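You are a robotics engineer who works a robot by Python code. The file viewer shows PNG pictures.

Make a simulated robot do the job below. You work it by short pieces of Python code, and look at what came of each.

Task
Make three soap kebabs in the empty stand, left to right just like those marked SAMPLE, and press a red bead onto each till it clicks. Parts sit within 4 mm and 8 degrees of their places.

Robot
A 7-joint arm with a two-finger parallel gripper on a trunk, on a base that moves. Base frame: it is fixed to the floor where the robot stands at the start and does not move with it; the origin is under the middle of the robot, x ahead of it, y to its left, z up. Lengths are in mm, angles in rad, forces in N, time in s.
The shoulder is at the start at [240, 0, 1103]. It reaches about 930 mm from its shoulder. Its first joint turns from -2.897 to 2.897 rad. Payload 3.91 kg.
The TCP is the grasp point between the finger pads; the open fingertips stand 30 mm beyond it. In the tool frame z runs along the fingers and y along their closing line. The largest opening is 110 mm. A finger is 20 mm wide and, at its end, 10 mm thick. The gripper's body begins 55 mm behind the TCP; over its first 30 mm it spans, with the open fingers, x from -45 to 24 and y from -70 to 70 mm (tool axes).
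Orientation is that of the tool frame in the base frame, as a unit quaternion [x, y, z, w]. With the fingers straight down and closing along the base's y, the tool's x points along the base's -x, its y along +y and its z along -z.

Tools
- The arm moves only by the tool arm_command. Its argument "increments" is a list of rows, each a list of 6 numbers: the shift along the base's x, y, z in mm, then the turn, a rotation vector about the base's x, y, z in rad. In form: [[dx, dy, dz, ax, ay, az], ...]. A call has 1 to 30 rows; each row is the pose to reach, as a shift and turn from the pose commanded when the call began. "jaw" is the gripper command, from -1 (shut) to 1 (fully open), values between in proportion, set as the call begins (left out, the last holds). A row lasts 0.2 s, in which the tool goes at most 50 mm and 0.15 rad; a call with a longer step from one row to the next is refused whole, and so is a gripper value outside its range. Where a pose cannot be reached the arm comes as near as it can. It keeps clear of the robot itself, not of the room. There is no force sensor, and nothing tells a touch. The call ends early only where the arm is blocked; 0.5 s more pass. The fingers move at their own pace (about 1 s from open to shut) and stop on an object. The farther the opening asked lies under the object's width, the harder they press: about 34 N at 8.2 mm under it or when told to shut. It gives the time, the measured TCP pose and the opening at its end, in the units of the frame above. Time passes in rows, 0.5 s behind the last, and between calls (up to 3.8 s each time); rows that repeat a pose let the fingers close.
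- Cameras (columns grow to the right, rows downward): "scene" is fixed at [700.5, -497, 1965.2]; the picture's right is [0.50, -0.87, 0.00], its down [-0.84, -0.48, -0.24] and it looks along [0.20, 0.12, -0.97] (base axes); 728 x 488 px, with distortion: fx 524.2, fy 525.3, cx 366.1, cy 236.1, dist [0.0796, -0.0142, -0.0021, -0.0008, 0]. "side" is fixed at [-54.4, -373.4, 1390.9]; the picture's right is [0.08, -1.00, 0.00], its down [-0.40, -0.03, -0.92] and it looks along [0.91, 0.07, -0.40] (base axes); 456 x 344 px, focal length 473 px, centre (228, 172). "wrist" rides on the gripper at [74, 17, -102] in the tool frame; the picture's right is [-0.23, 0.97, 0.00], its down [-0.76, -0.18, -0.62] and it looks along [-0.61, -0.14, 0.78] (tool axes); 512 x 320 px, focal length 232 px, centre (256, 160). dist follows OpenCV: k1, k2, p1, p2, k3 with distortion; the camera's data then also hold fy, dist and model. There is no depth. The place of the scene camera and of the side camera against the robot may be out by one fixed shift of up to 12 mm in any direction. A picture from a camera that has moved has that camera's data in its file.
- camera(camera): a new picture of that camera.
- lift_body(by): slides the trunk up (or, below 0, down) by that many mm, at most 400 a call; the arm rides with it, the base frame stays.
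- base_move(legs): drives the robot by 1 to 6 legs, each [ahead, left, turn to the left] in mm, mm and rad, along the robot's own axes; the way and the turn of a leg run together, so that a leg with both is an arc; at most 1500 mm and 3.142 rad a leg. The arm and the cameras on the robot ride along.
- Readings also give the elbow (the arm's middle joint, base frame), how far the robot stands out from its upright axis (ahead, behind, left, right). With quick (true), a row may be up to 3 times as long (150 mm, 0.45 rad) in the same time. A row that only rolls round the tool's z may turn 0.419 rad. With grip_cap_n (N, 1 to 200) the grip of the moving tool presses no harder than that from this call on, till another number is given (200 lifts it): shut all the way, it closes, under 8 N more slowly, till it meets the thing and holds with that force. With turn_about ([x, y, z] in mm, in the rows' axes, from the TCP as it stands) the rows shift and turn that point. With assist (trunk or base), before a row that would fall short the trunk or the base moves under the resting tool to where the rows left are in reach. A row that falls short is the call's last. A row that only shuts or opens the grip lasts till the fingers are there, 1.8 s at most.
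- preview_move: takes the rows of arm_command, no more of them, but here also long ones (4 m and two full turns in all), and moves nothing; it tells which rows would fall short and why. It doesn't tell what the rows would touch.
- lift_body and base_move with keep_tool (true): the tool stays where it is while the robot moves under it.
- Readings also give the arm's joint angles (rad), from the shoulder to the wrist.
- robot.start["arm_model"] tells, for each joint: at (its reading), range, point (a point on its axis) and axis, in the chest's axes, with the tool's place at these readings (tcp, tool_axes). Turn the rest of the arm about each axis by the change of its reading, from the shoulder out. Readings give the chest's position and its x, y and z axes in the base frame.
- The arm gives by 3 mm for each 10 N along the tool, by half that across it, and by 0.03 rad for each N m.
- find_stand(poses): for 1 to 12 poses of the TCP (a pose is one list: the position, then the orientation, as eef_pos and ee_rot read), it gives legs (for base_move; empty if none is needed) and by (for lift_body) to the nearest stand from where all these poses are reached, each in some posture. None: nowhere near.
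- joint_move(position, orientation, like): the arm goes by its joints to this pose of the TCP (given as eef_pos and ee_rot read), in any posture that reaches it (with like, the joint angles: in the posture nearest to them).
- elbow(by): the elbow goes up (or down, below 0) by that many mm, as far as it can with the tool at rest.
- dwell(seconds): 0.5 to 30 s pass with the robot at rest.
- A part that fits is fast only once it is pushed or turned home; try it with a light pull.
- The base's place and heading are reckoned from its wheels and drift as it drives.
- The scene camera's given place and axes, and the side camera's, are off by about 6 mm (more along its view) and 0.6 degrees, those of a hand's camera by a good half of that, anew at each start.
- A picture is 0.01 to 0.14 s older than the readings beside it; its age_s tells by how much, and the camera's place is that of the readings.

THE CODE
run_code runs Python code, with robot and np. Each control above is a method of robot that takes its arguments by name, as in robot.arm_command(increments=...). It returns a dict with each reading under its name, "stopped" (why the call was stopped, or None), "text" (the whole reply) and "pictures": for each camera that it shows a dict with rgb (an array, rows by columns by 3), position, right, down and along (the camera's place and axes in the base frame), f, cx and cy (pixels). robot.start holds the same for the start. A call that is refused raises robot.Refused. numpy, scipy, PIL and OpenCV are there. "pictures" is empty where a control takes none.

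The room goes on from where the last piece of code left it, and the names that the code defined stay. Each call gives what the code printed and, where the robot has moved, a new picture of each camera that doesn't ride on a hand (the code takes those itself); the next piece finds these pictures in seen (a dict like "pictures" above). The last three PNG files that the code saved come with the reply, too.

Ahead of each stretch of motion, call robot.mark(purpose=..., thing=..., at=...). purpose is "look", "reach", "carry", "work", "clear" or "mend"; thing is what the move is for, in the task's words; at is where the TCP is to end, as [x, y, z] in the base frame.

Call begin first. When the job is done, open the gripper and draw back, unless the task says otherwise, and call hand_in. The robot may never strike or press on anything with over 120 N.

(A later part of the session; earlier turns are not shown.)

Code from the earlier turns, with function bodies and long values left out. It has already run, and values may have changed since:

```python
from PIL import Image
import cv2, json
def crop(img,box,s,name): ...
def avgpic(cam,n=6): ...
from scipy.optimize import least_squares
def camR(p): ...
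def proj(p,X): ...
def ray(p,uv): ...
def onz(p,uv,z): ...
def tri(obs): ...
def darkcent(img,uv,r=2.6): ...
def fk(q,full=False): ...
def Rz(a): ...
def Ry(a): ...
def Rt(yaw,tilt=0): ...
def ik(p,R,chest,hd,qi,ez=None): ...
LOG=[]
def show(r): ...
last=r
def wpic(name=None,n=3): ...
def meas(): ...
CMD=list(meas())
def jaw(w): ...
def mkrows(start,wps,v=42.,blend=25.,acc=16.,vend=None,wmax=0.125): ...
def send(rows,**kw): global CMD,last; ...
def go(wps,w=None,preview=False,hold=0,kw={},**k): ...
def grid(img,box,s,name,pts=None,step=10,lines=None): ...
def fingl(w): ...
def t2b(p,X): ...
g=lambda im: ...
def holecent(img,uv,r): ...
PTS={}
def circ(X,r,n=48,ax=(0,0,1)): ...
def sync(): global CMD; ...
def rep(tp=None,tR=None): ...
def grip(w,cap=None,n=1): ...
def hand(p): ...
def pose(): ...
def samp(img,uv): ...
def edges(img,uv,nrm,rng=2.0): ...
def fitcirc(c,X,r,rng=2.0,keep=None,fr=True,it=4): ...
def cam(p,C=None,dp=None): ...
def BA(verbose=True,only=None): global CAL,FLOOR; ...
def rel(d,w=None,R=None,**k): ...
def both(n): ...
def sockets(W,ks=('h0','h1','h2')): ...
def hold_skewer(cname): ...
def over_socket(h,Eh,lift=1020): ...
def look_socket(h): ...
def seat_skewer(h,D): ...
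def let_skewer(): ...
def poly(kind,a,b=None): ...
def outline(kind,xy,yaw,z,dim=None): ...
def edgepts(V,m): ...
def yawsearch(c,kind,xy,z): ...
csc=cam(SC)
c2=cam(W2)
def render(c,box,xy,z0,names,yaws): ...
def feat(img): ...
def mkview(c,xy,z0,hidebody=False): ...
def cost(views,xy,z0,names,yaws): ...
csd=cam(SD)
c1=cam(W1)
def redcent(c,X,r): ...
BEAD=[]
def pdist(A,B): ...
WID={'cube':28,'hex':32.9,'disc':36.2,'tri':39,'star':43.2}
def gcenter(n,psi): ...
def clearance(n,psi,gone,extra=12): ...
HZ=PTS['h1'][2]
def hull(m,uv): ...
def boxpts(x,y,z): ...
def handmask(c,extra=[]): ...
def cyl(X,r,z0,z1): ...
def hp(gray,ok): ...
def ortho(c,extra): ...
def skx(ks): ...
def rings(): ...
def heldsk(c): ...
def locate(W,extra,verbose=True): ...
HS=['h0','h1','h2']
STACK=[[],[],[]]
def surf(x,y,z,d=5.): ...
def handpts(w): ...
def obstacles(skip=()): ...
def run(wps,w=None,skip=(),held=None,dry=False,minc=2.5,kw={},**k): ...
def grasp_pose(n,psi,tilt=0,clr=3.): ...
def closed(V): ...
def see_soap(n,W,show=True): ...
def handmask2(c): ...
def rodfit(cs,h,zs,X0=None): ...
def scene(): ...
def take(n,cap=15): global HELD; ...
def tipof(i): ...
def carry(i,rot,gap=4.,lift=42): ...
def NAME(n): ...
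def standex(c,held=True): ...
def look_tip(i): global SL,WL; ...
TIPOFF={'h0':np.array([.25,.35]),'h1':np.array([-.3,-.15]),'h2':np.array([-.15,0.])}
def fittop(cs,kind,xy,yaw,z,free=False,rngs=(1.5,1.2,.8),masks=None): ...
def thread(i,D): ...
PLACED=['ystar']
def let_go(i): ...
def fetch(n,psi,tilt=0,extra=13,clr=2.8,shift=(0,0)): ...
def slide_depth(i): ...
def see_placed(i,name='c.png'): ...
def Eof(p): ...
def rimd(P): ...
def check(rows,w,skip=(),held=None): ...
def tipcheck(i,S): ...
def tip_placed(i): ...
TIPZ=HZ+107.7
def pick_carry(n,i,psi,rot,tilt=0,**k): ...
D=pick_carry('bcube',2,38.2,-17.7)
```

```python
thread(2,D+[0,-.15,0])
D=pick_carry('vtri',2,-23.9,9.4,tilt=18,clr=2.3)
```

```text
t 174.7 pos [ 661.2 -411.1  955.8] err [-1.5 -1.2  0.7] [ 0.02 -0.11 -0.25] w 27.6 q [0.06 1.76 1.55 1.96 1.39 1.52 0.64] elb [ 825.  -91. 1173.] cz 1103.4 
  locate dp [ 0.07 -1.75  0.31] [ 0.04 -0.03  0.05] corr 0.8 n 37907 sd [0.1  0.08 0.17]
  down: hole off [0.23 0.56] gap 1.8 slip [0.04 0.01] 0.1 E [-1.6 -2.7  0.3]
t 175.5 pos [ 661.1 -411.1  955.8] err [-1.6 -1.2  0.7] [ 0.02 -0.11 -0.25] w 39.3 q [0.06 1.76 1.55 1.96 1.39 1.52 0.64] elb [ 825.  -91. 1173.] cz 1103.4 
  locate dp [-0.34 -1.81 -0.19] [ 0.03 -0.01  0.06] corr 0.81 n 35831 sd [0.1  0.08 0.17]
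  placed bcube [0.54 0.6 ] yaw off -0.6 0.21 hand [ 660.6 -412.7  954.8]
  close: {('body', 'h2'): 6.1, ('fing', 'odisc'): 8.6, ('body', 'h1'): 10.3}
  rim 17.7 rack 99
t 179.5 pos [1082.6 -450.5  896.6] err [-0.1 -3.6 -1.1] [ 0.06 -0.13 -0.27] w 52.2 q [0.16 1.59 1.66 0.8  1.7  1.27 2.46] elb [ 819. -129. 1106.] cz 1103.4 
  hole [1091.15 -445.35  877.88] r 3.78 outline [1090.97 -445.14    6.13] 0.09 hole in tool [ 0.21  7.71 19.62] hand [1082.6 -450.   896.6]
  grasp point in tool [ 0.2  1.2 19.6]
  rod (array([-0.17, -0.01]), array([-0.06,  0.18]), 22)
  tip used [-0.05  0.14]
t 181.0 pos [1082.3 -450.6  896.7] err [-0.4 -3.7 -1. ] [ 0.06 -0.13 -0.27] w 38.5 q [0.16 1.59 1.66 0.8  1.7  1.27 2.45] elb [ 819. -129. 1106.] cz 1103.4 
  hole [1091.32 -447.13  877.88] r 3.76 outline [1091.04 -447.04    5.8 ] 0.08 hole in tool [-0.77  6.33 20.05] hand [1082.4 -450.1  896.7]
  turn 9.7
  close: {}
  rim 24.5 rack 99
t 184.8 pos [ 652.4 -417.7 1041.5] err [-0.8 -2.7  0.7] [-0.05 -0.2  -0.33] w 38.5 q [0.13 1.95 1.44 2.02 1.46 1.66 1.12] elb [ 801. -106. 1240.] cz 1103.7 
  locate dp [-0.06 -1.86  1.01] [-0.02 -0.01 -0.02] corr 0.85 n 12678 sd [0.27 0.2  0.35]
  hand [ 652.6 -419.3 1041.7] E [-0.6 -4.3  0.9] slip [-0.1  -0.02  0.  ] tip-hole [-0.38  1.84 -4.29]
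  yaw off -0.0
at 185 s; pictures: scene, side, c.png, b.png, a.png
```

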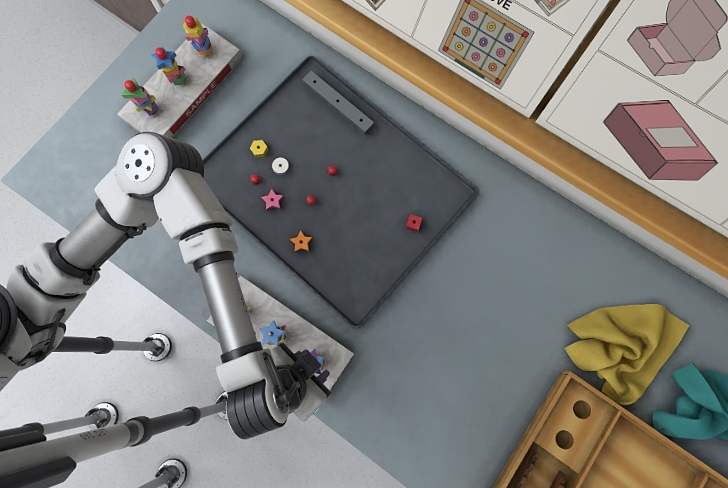

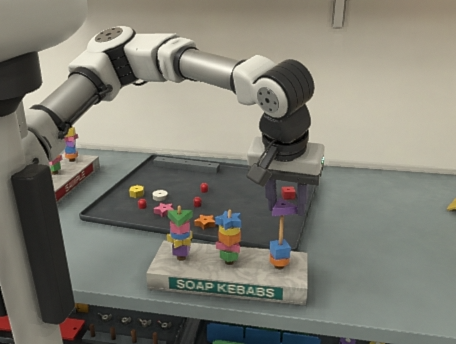

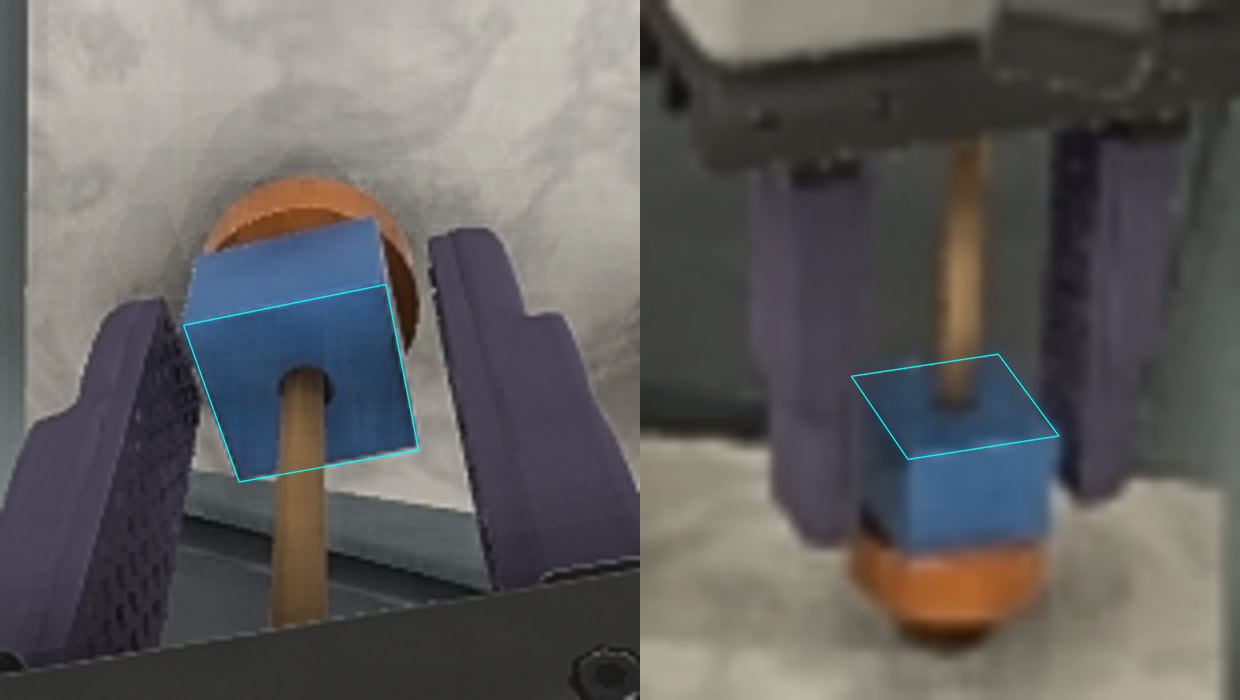

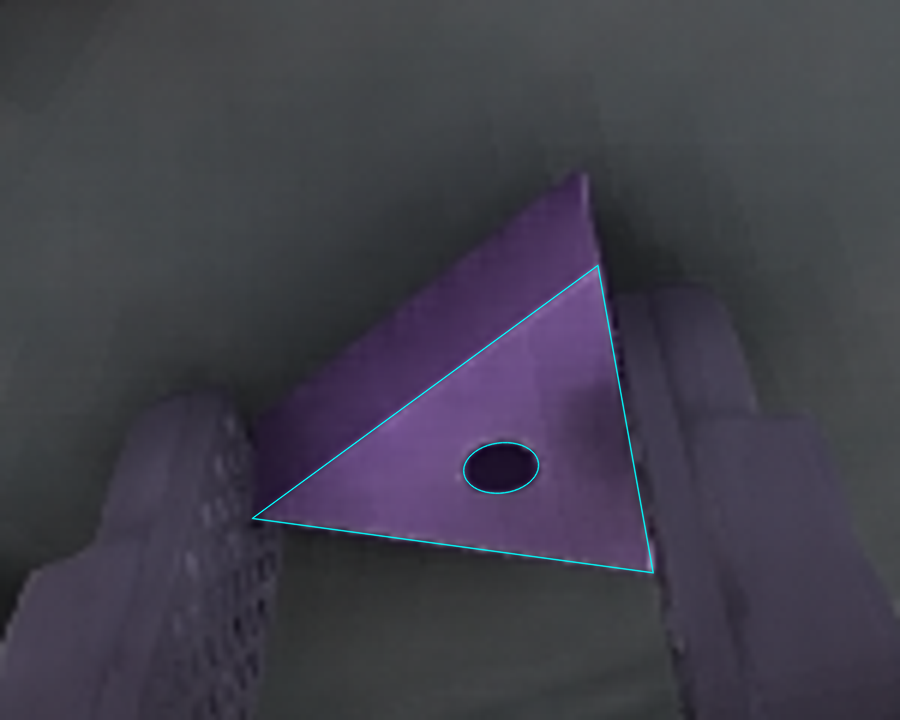

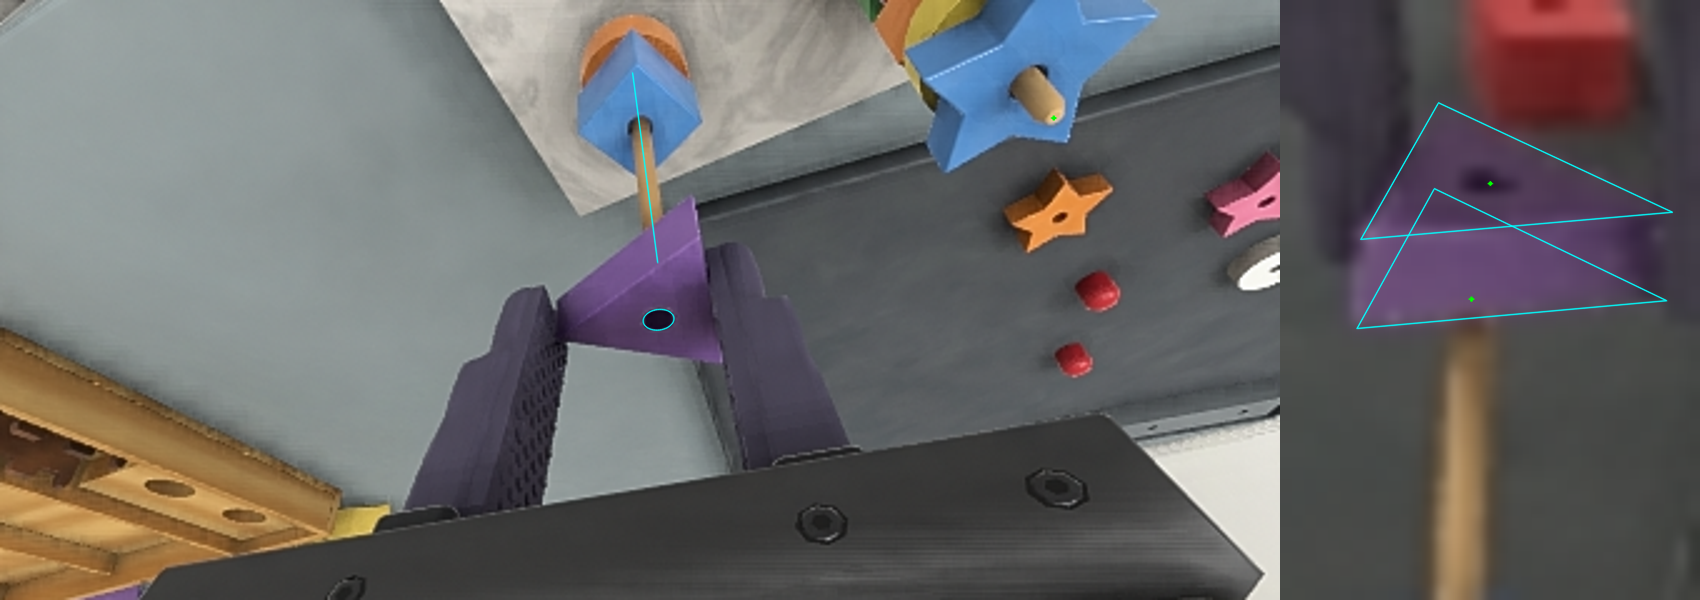

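```python
thread(2,D+[0,-.65,0])
D=pick_carry('pstar',2,-18.5,36)
```

```text
t 186.6 pos [ 652.  -415.8  976.8] err [-0.9 -2.1 -0.7] [-0.05 -0.2  -0.33] w 38.5 q [0.14 1.87 1.55 2.08 1.58 1.6  1.06] elb [ 809. -114. 1210.] cz 1103.1 
  locate dp [-0.62 -1.33  0.79] [-0.02  0.01  0.05] corr 0.81 n 25847 sd [0.16 0.13 0.2 ]
  down: hole off [-0.57  0.98] gap 1.7 slip [0.12 0.45] 0.11 E [-1.2 -3.   0.6]
t 187.4 pos [ 651.8 -415.5  977.1] err [-1.1 -1.8 -0.4] [-0.03 -0.09 -0.34] w 50.3 q [0.14 1.87 1.55 2.08 1.58 1.6  1.06] elb [ 809. -114. 1210.] cz 1103.0 
  locate dp [-0.55 -1.44  0.57] [-0.02 -0.    0.04] corr 0.82 n 24772 sd [0.16 0.13 0.2 ]
  placed vtri [1.21 0.2 ] yaw off -0.4 0.15 hand [ 651.5 -416.4  978.1]
  tip seen [0.89 0.18] 0.47 [271 199]
  close: {('fing', 'bcube'): 5.5, ('fing', 'bead0'): 9.0, ('fing', 'h2'): 10.7}
  rim 58.7 rack 99
t 191.0 pos [ 902.5 -154.2  895.5] err [-2.1 -1.6 -0.9] [-0.13 -0.09 -0.26] w 56.6 q [-0.75  1.57  1.57  2.    1.57  1.57  2.1 ] elb [ 794.  192. 1102.] cz 1100.2 
  hole [ 904.98 -151.16  877.88] r 3.87 outline [ 904.96 -151.24   35.05] 0.1 hole in tool [-1.66  3.49 17.21] hand [ 902.2 -153.9  895.1]
  grasp point in tool [-1.7 -0.  17.2]
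  rod (array([ 0.  , -0.04]), array([-0.04,  0.24]), 14)
  tip used [0.56 0.18]
t 192.3 pos [ 902.6 -154.4  895.9] err [-2.  -1.8 -0.5] [-0.13 -0.09 -0.26] w 42.0 q [-0.75  1.57  1.57  2.    1.57  1.57  2.1 ] elb [ 794.  192. 1102.] cz 1100.6 
  hole [ 905.01 -151.32  877.88] r 3.95 outline [ 904.89 -151.28   37.64] 0.07 hole in tool [-1.65  3.49 17.61] hand [ 902.3 -154.1  895.5]
  turn 33.9
  close: {('held', 'h2'): 10.7}
  rim 60.3 rack 99
t 195.7 pos [ 659.7 -417.3 1039.5] err [-1.7 -2.9 -0.1] [ 0.14 -0.21  0.04] w 42.0 q [0.07 1.92 1.44 1.88 1.2  1.59 0.78] elb [ 811.  -89. 1226.] cz 1100.6 
  locate dp [ 0.09 -1.2   0.97] [0.07 0.01 0.01] corr 0.84 n 40926 sd [0.18 0.14 0.18]
  hand [ 659.5 -417.8 1041.1] E [-1.9 -3.4  1.5] slip [0.05 0.05 0.  ] tip-hole [ 0.86  0.64 -4.91]
  yaw off 0.3
at 196 s; pictures: scene, side, c.png, b.png, a.png
```

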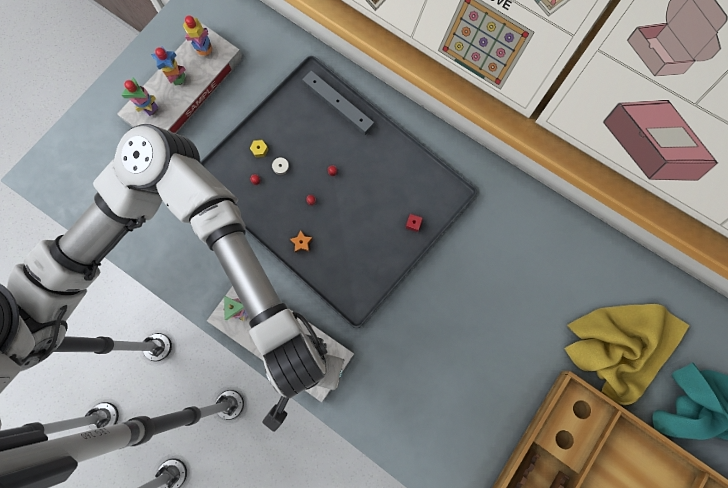

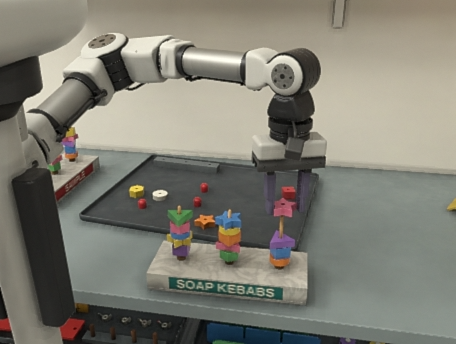

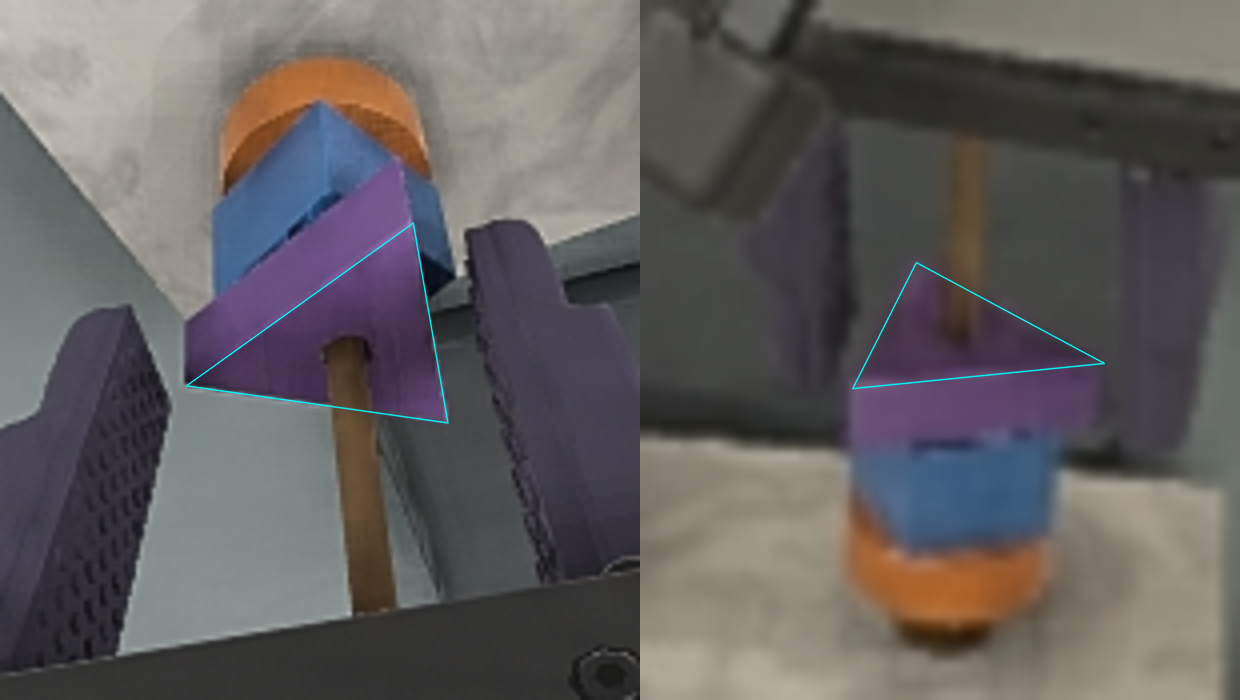

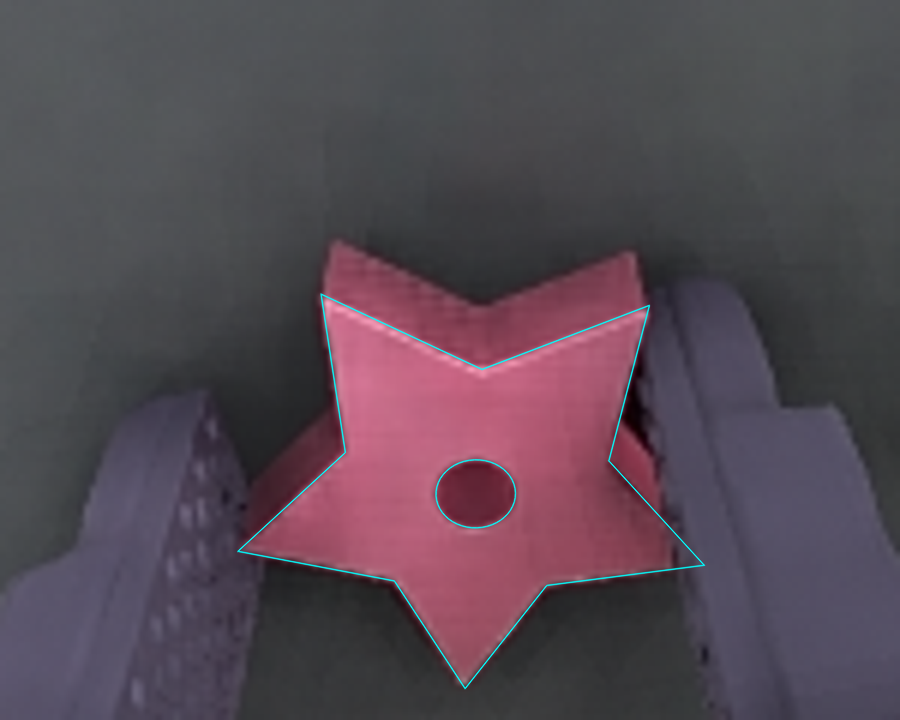

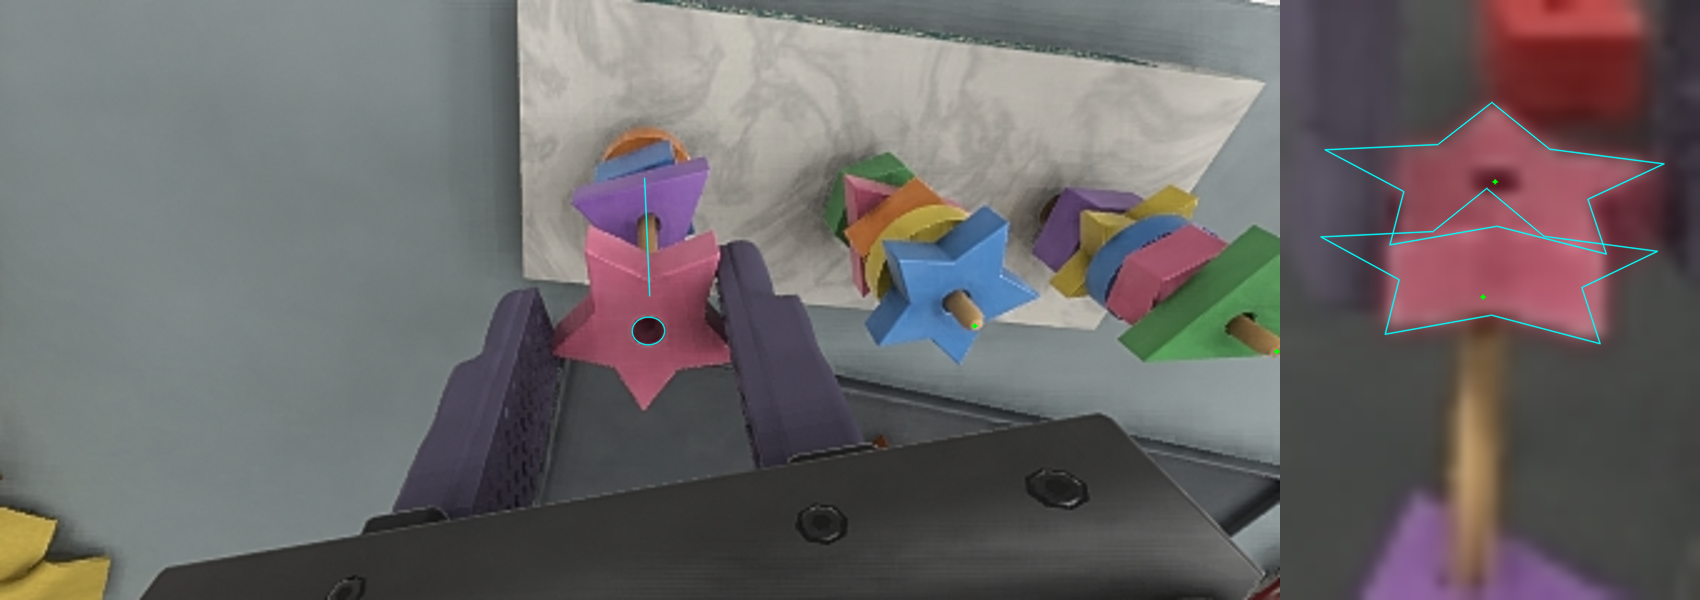

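```python
thread(2,D+[-.5,-.25,0])
D=pick_carry('yhex',2,66.6,-29.1)
```

```text
t 197.3 pos [ 660.3 -418.4  989.8] err [-1.5 -4.5  0.2] [ 0.14 -0.21 -0.07] w 42.0 q [0.07 1.86 1.52 1.92 1.28 1.52 0.76] elb [ 819.  -93. 1204.] cz 1100.7 
  locate dp [-0.24 -0.93  0.8 ] [ 0.05 -0.01  0.06] corr 0.84 n 38694 sd [0.13 0.1  0.19]
  down: hole off [ 0.99 -0.72] gap 1.1 slip [ 0.16 -0.13] 0.17 E [-1.  -4.1  0.6]
t 198.1 pos [ 660.3 -418.4  989.8] err [-1.5 -4.5  0.2] [ 0.14 -0.21 -0.07] w 54.4 q [0.07 1.86 1.52 1.92 1.28 1.52 0.76] elb [ 819.  -93. 1204.] cz 1100.6 
  locate dp [-0.24 -1.11  0.38] [ 0.04 -0.01  0.06] corr 0.84 n 38008 sd [0.13 0.1  0.19]
  placed pstar [ 1.47 -0.52] yaw off 0.2 0.24 hand [ 660.8 -418.1  989.8]
  tip seen [0.73 0.29] 0.11 [262 167]
  close: {('fing', 'vtri'): 2.7}
  rim 43.6 rack 99
t 202.1 pos [992.8 -62.8 895.6] err [ 0.6 -2.2 -0.9] [-0.16  0.03 -0.27] w 54.4 q [-0.86  1.66  1.64  1.76  1.5   1.48  0.97] elb [ 774.  223. 1128.] cz 1099.0 
  hole [991.45 -63.32 881.88] r 3.88 outline [991.32 -63.45   5.43] 0.1 hole in tool [ 1.54  0.88 13.64] hand [992.9 -62.2 895.5]
  grasp point in tool [ 1.5  0.9 13.6]
  rod (array([0.  , 0.02]), array([0.01, 0.19]), 4)
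  tip used [0.48 0.22]
t 204.2 pos [992.5 -63.  895.7] err [ 0.3 -2.4 -0.8] [-0.   -0.   -0.27] w 32.5 q [-0.86  1.66  1.64  1.76  1.5   1.48  0.97] elb [ 774.  223. 1128.] cz 1099.0 
  hole [992.26 -63.22 881.88] r 3.85 outline [992.14 -63.32   6.36] 0.1 hole in tool [ 0.85 -0.03 13.7 ] hand [992.6 -62.4 895.6]
  turn -28.9
  close: {}
  rim 46.9 rack 99
t 208.2 pos [ 662.2 -412.9 1039.3] err [-0.4 -2.9 -0.4] [ 0.07 -0.22 -0.03] w 32.5 q [0.06 1.88 1.42 1.9  1.23 1.62 0.38] elb [ 814.  -82. 1217.] cz 1103.5 
  locate dp [-0.58 -1.15  0.56] [0.09 0.01 0.  ] corr 0.86 n 36665 sd [0.18 0.14 0.19]
  hand [ 662.7 -413.5 1039.7] E [ 0.2 -3.5 -0. ] slip [-0.    0.02  0.  ] tip-hole [-1.18  0.84 -3.35]
  yaw off 0.2
at 208 s; pictures: scene, side, c.png, b.png, a.png
```

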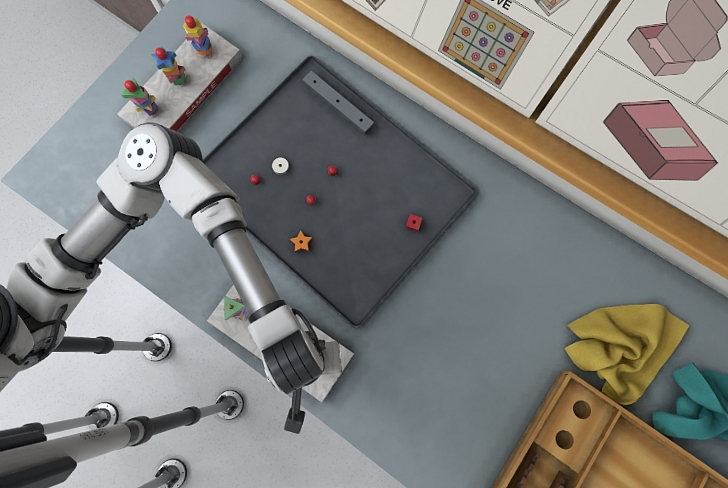

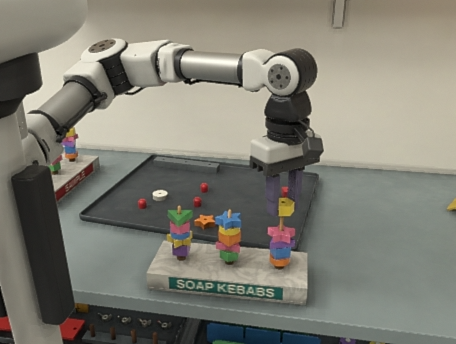

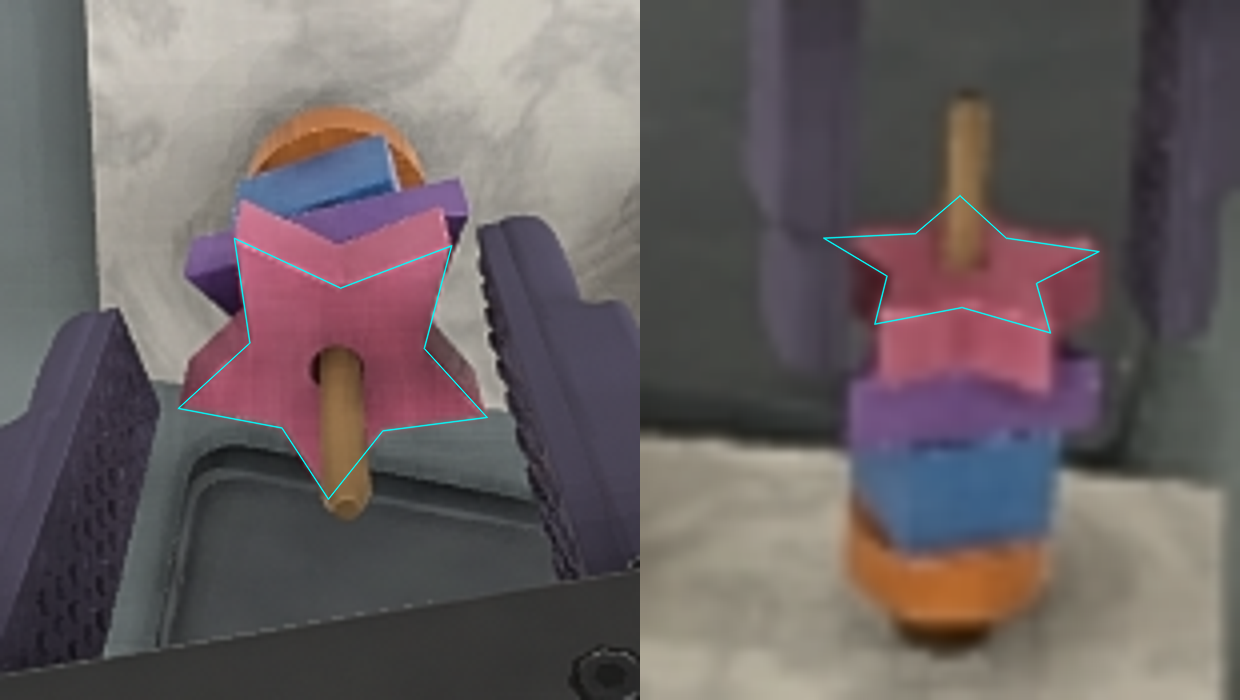

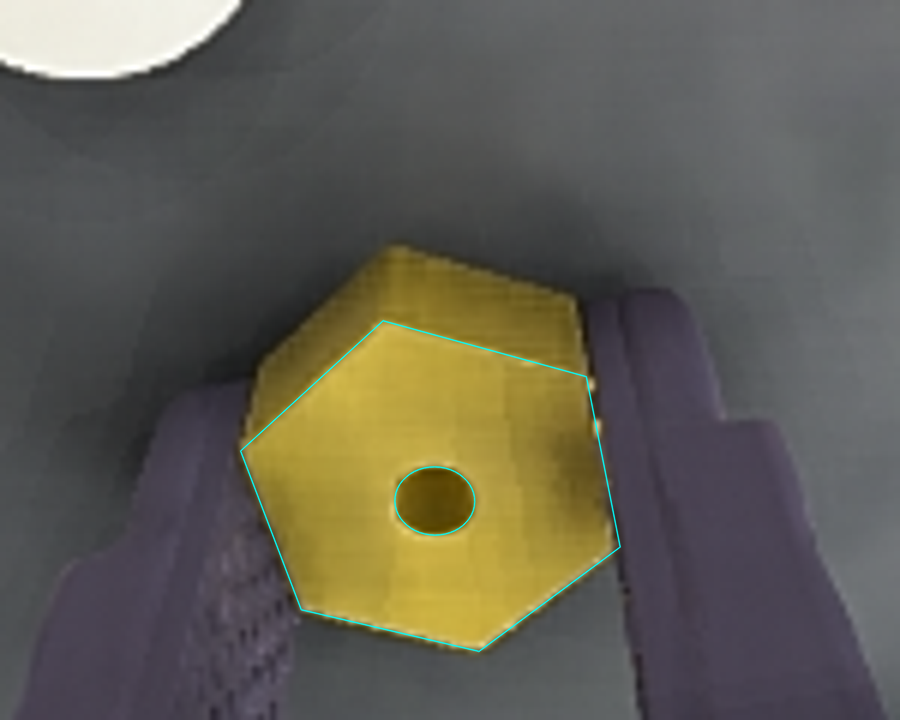

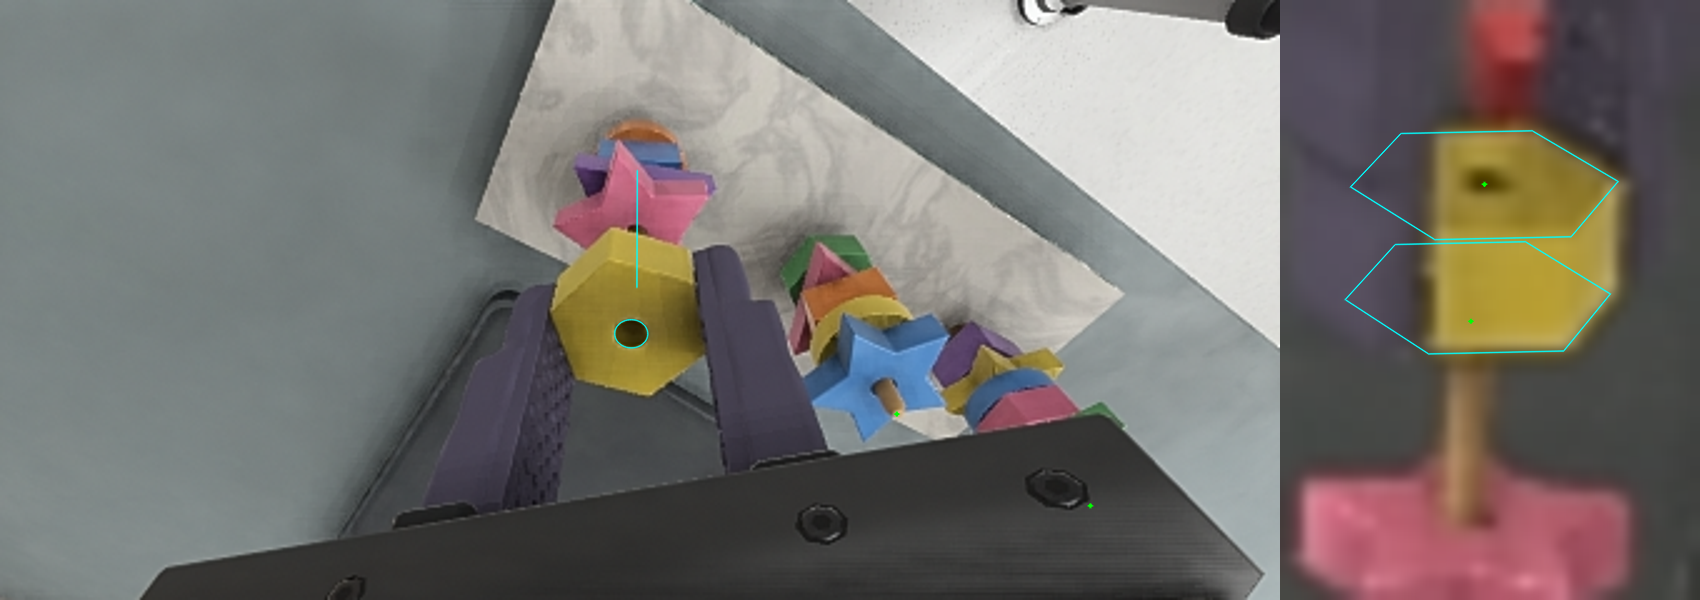

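```python
thread(2,D+[.1,-.2,0])
TIP2=tip_placed(2)[0]
def fetch_bead(j,psi,w=None):
    R=Rt(psi); p=np.r_[BEAD[j][:2],FLOOR+30+3.]; p0=CMD[0]+Eof(CMD[0]); R0=CMD[1]
    robot.mark(purpose='reach',thing='red bead',at=p.round(1).tolist())
    top=np.r_[p0[:2],1058]; d=p-p0; d[2]=0; d/=np.linalg.norm(d)
    run([(top,R0),(top+60*d,R0),(p+[0,0,52],R),(p,R)],w=w,skip=('bead%d'%j,PLACED[-1]),minc=1.,blend=[min(20,top[2]-p0[2]-22),30,26],acc=14,vend=.65)
    return both('p')
def beadlines(c,X,r=10):
    return [proj(c,circ(X+[0,0,z],q)) for z,q in((0,r),(14,r))]
W,S=fetch_bead(0,15); c=cam(W); X=np.r_[BEAD[0][:2],FLOOR]; print(c['Rt'].T@(X-c['tcp']))
cs=cam(S); u=proj(cs,BEAD[0])[0].astype(int)
a=grid(g(W['rgb']),(215,75,290,150),11,None,lines=beadlines(c,X),step=5); b=grid(g(W['rgb']),(215,75,290,150),11,None,step=5)
Image.fromarray(np.hstack([a,b])).save('b.png')
grid(S['rgb'],(150,190,320,280),8,'a.png',step=0)
```

```text
t 209.6 pos [ 660.4 -412.4 1004.1] err [-1.1 -3.1 -1.2] [ 0.18 -0.18 -0.03] w 32.5 q [0.06 1.84 1.48 1.93 1.29 1.57 0.36] elb [ 819.  -89. 1200.] cz 1103.5 
  locate dp [-0.82 -1.09  0.37] [0.09 0.01 0.02] corr 0.84 n 37617 sd [0.14 0.11 0.17]
  down: hole off [-1.12 -0.66] gap 1.3 slip [ 0.05 -0.11] 0.12 E [-1.5 -4.2 -0.7]
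t 210.3 pos [ 660.9 -412.1 1004.4] err [-0.6 -2.8 -0.9] [ 0.07 -0.22 -0.03] w 44.5 q [0.06 1.84 1.47 1.93 1.29 1.57 0.36] elb [ 820.  -90. 1202.] cz 1103.5 
  locate dp [-0.43 -1.17 -0.12] [0.08 0.   0.01] corr 0.86 n 36475 sd [0.14 0.11 0.17]
  placed yhex [0.2  0.12] yaw off -1.0 0.15 hand [ 660.7 -413.1 1004. ]
  tip seen [0.66 0.21] 0.22 [252 150]
  close: {('fing', 'pstar'): 4.3}
  rim 55.7 rack 99
t 214.2 pos [925.7 -94.  893.8] err [-1.4 -2.7 -2.8] [-0.2  -0.26 -0.07] w 44.2 q [-0.88  1.53  1.54  1.99  1.6   1.61  1.66] elb [ 767.  229. 1087.] cz 1100.5 
[ 0.28630826  1.13670788 30.33960897]
at 214 s; pictures: scene, side, c.png, b.png, a.png
```

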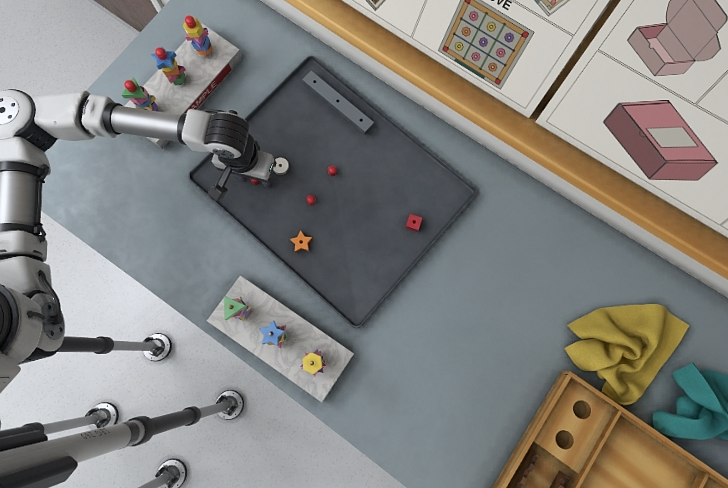

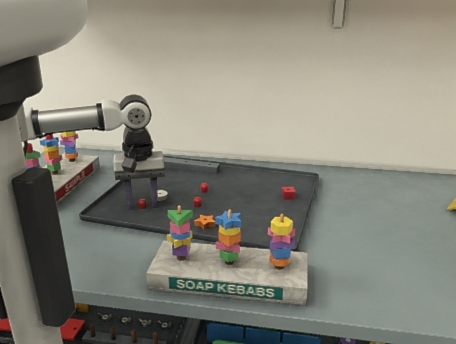

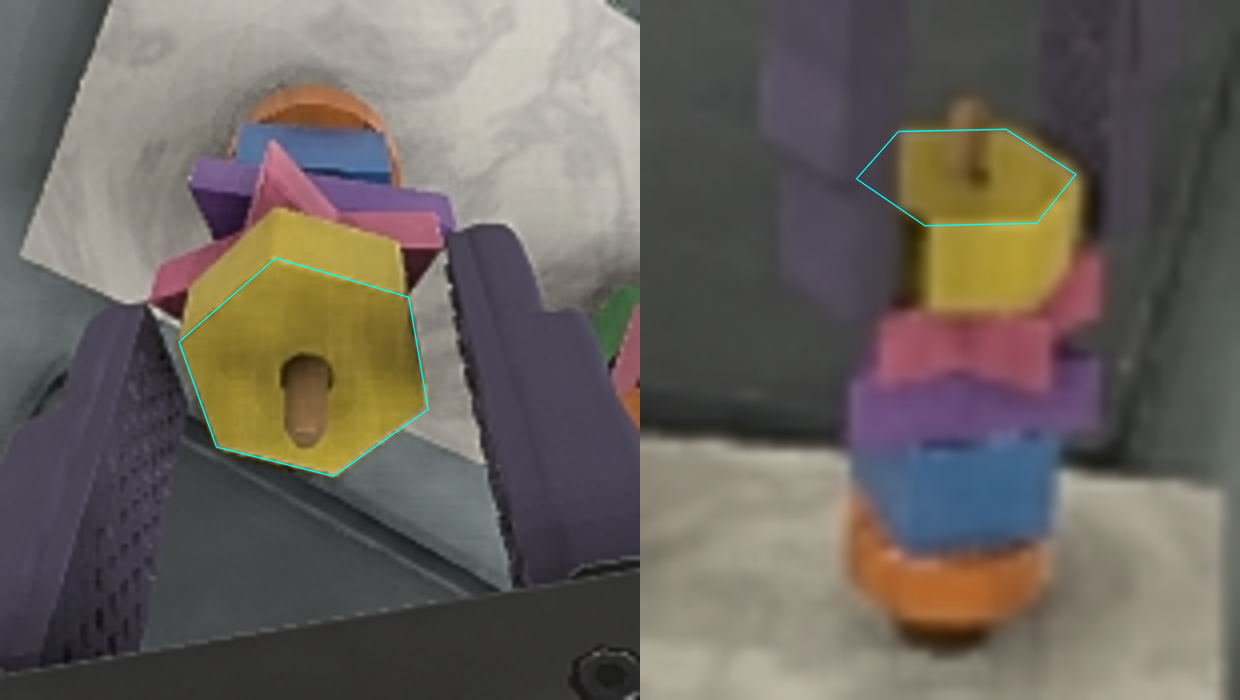

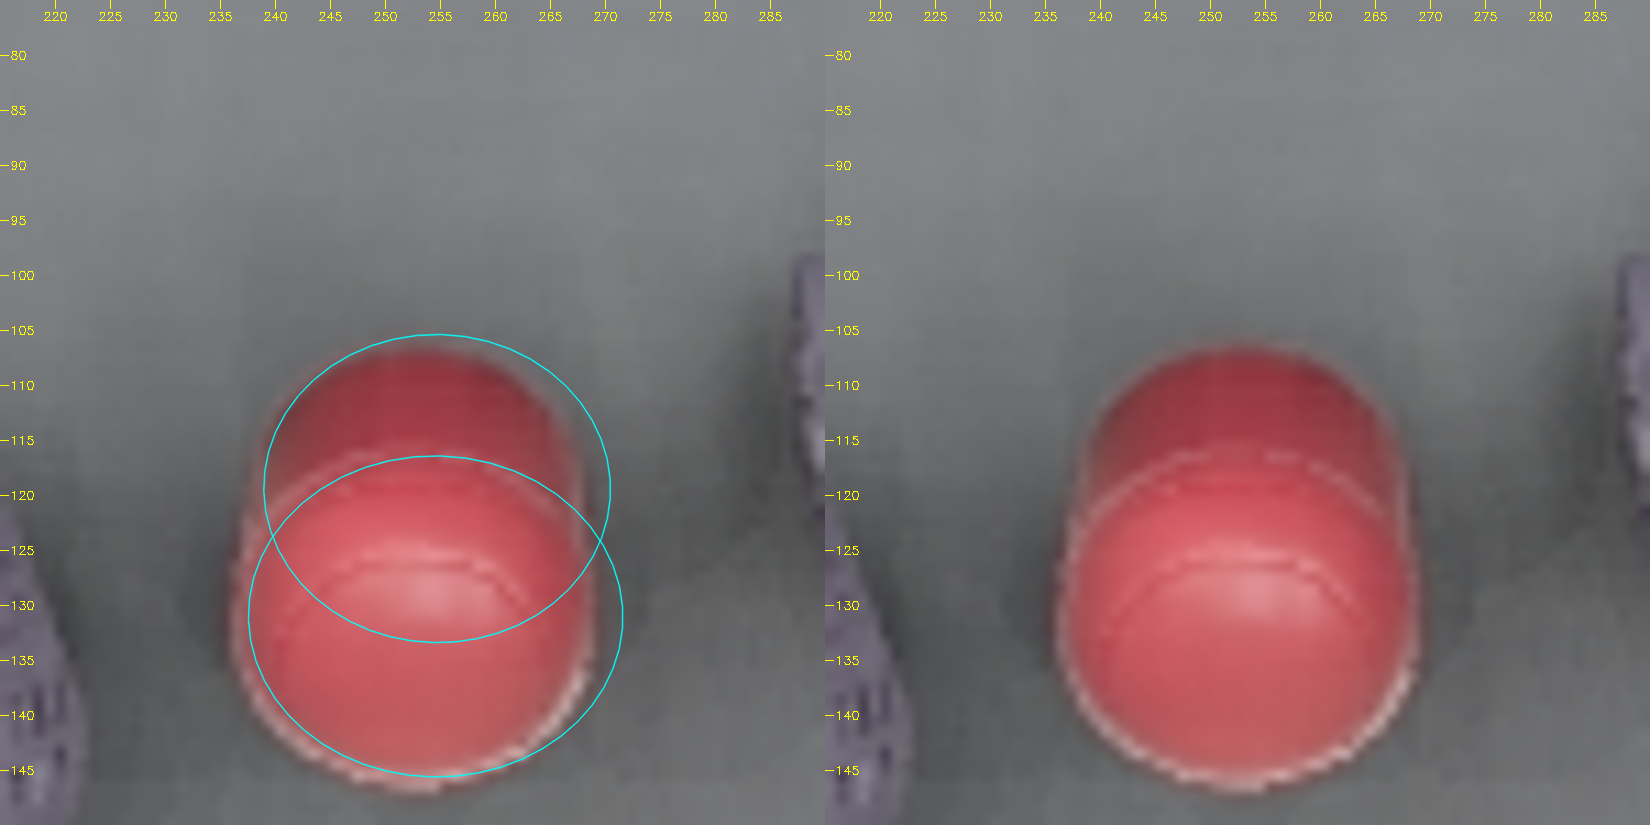

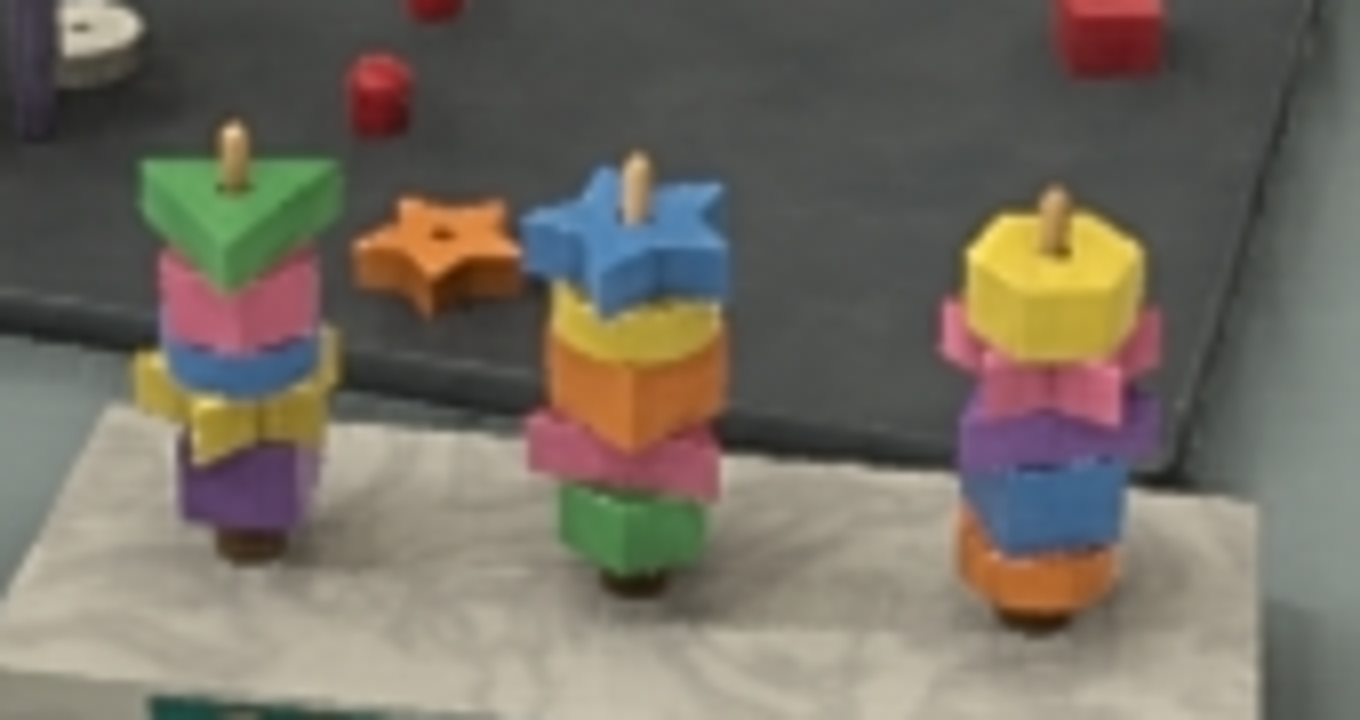

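```python
pl=[k for k,p in enumerate(LOG) if p['name']=='wplaced']; TIPS=[]; ims=[]
for i in range(3):
    ob=[]
    for p in LOG[pl[5*i+4]:]:
        if 'corr' not in p or p['name']=='wdown': continue
        c=cam(p); X=np.r_[PTS[HS[i]][:2],TIPZ]
        if (X-c['position'])@c['along']<30: continue
        u=proj(c,X)[0]
        if not(12<u[0]<500 and 12<u[1]<300): continue
        if p is not LOG[pl[5*i+4]] and (cv2.dilate(handmask(c),np.ones((7,7),np.uint8))[int(u[1]),int(u[0])] or np.hypot(*(c['tcp'][:2]-X[:2]))>120): continue
        Y,rr,e=fitcirc(c,X,1.6,rng=2.,fr=False,it=5); ob.append((c,proj(c,Y)[0]))
        if len(ims)<24: ims.append(grid(c['rgb'],(int(u[0])-10,int(u[1])-10,int(u[0])+10,int(u[1])+10),10,None,step=0,lines=[proj(c,circ(Y,1.6))]))
    if len(ob)>2:
        X,e=tri(ob); print(i,len(ob),(X-PTS[HS[i]]).round(2),np.abs(e).max())
    else: X=onz(ob[0][0],[ob[0][1]],np.mean([t[2] for t in TIPS]))[0]; print(i,(X-PTS[HS[i]]).round(2))
    TIPS.append(X)
while len(ims)%8: ims.append(ims[0]*0)
Image.fromarray(np.vstack([np.hstack(ims[k:k+8]) for k in range(0,len(ims),8)])).save('c.png')
def beadpts(X,R,h1,H,n=64):
    t=np.linspace(0,np.pi/2,9)[:-1]
    return np.vstack([circ(X,R,n)]+[circ(X+[0,0,h1+(H-h1)*np.sin(a)],R*np.cos(a),n) for a in t])
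def silh(c,X,prm,dirs):
    "support points of the bead's outline along picture directions"
    U=proj(c,beadpts(np.array(X,float),*prm)); s=U@dirs.T; return U[s.argmax(0)],s.max(0)
BP=np.array([9.4,14.,20.])
def fitbead(cs,X0,free=False,sig=(2,2,.3),masks=None,rngs=(2.5,1.5,1.)):
    x=np.r_[X0,BP]; x0=x.copy(); a=np.linspace(0,2*np.pi,48,endpoint=False); dirs=np.c_[np.cos(a),np.sin(a)]
    for rng in rngs:
        T=[]
        for k,c in enumerate(cs):
            im=c['rgb']; red=np.repeat((im[...,0]-.5*(im[...,1]+im[...,2]))[...,None],3,2); uv,_=silh(c,x[:3],x[3:],dirs); o,m=edges(red,uv,dirs,rng); w=np.clip(m/25,0,1)
            if masks is not None and masks[k] is not None: w=w*masks[k](uv)
            T.append(((uv*dirs).sum(1)+o,w))
        f=lambda y:np.concatenate([(silh(c,y[:3],y[3:],dirs)[1]-t)*w for c,(t,w) in zip(cs,T)]+[(y[:3]-x0[:3])/sig*.5,(y[3:]-x0[3:])*(.1 if free else 20)])
        s=least_squares(f,x,loss='soft_l1',f_scale=.2,diff_step=None); x=s.x
    return x,np.median(np.abs(s.fun))
def beadline(c,X,prm=None):
    U=proj(c,beadpts(np.array(X,float),*(BP if prm is None else prm))); return closed(cv2.convexHull(U.astype(np.float32))[:,0])
for j in range(3): print('bead',j,fitbead([c2,csc,csd,c1] if j==0 else [c2,csc,csd],np.r_[BEAD[j][:2],FLOOR],free=True,sig=(2,2,.05),rngs=(1.5,1,1)))
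c=cam(W); x,e=fitbead([c],np.r_[BEAD[0][:2],FLOOR],free=True,sig=(2,2,.05)); print(x,e); BP=x[3:]
a=grid(g(W['rgb']),(215,75,290,150),11,None,lines=[beadline(c,x[:3])],step=5)
grip(0,cap=30); Wb=wpic('bead'); c=cam(Wb); print(c['tcp'])
Image.fromarray(np.hstack([a,grid(g(Wb['rgb']),(215,75,290,150),11,None,lines=[beadline(c,x[:3])],step=5)])).save('b.png')
```

```text
0 8 [-5.2000e-01 -9.0000e-02  1.0837e+02] 0.65
1 8 [-9.0000e-02  2.4000e-01  1.0831e+02] 0.4
2 [2.1000e-01 1.0000e-02 1.0832e+02]
bead 0 (array([926.32095606, -93.41834103, 863.90697614,   8.66350223,
        16.14474625,  20.2028468 ]), np.float64(0.1458379165052719))
bead 1 (array([ 946.97688212, -222.59813772,  863.8946017 ,    8.3596933 ,
         16.65509368,   20.95230602]), np.float64(0.11885864433131488))
bead 2 (array([1028.07014015, -228.43430294,  863.89401452,    8.20215208,
         16.68643552,   20.75544839]), np.float64(0.10948149635171234))
[926.48875995 -94.43538953 863.88429411   9.30180349  14.08508394
  19.78969922] 0.036311169399510845
t 215.8 pos [925.8 -94.  893.8] err [-1.3 -2.7 -2.8] [-0.2  -0.26 -0.07] w 17.8 q [-0.88  1.53  1.54  1.99  1.6   1.61  1.66] elb [ 767.  229. 1087.] cz 1100.5 
[926.73323486 -94.28598523 894.22228816]
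at 216 s; pictures: scene, side, c.png, b.png
```

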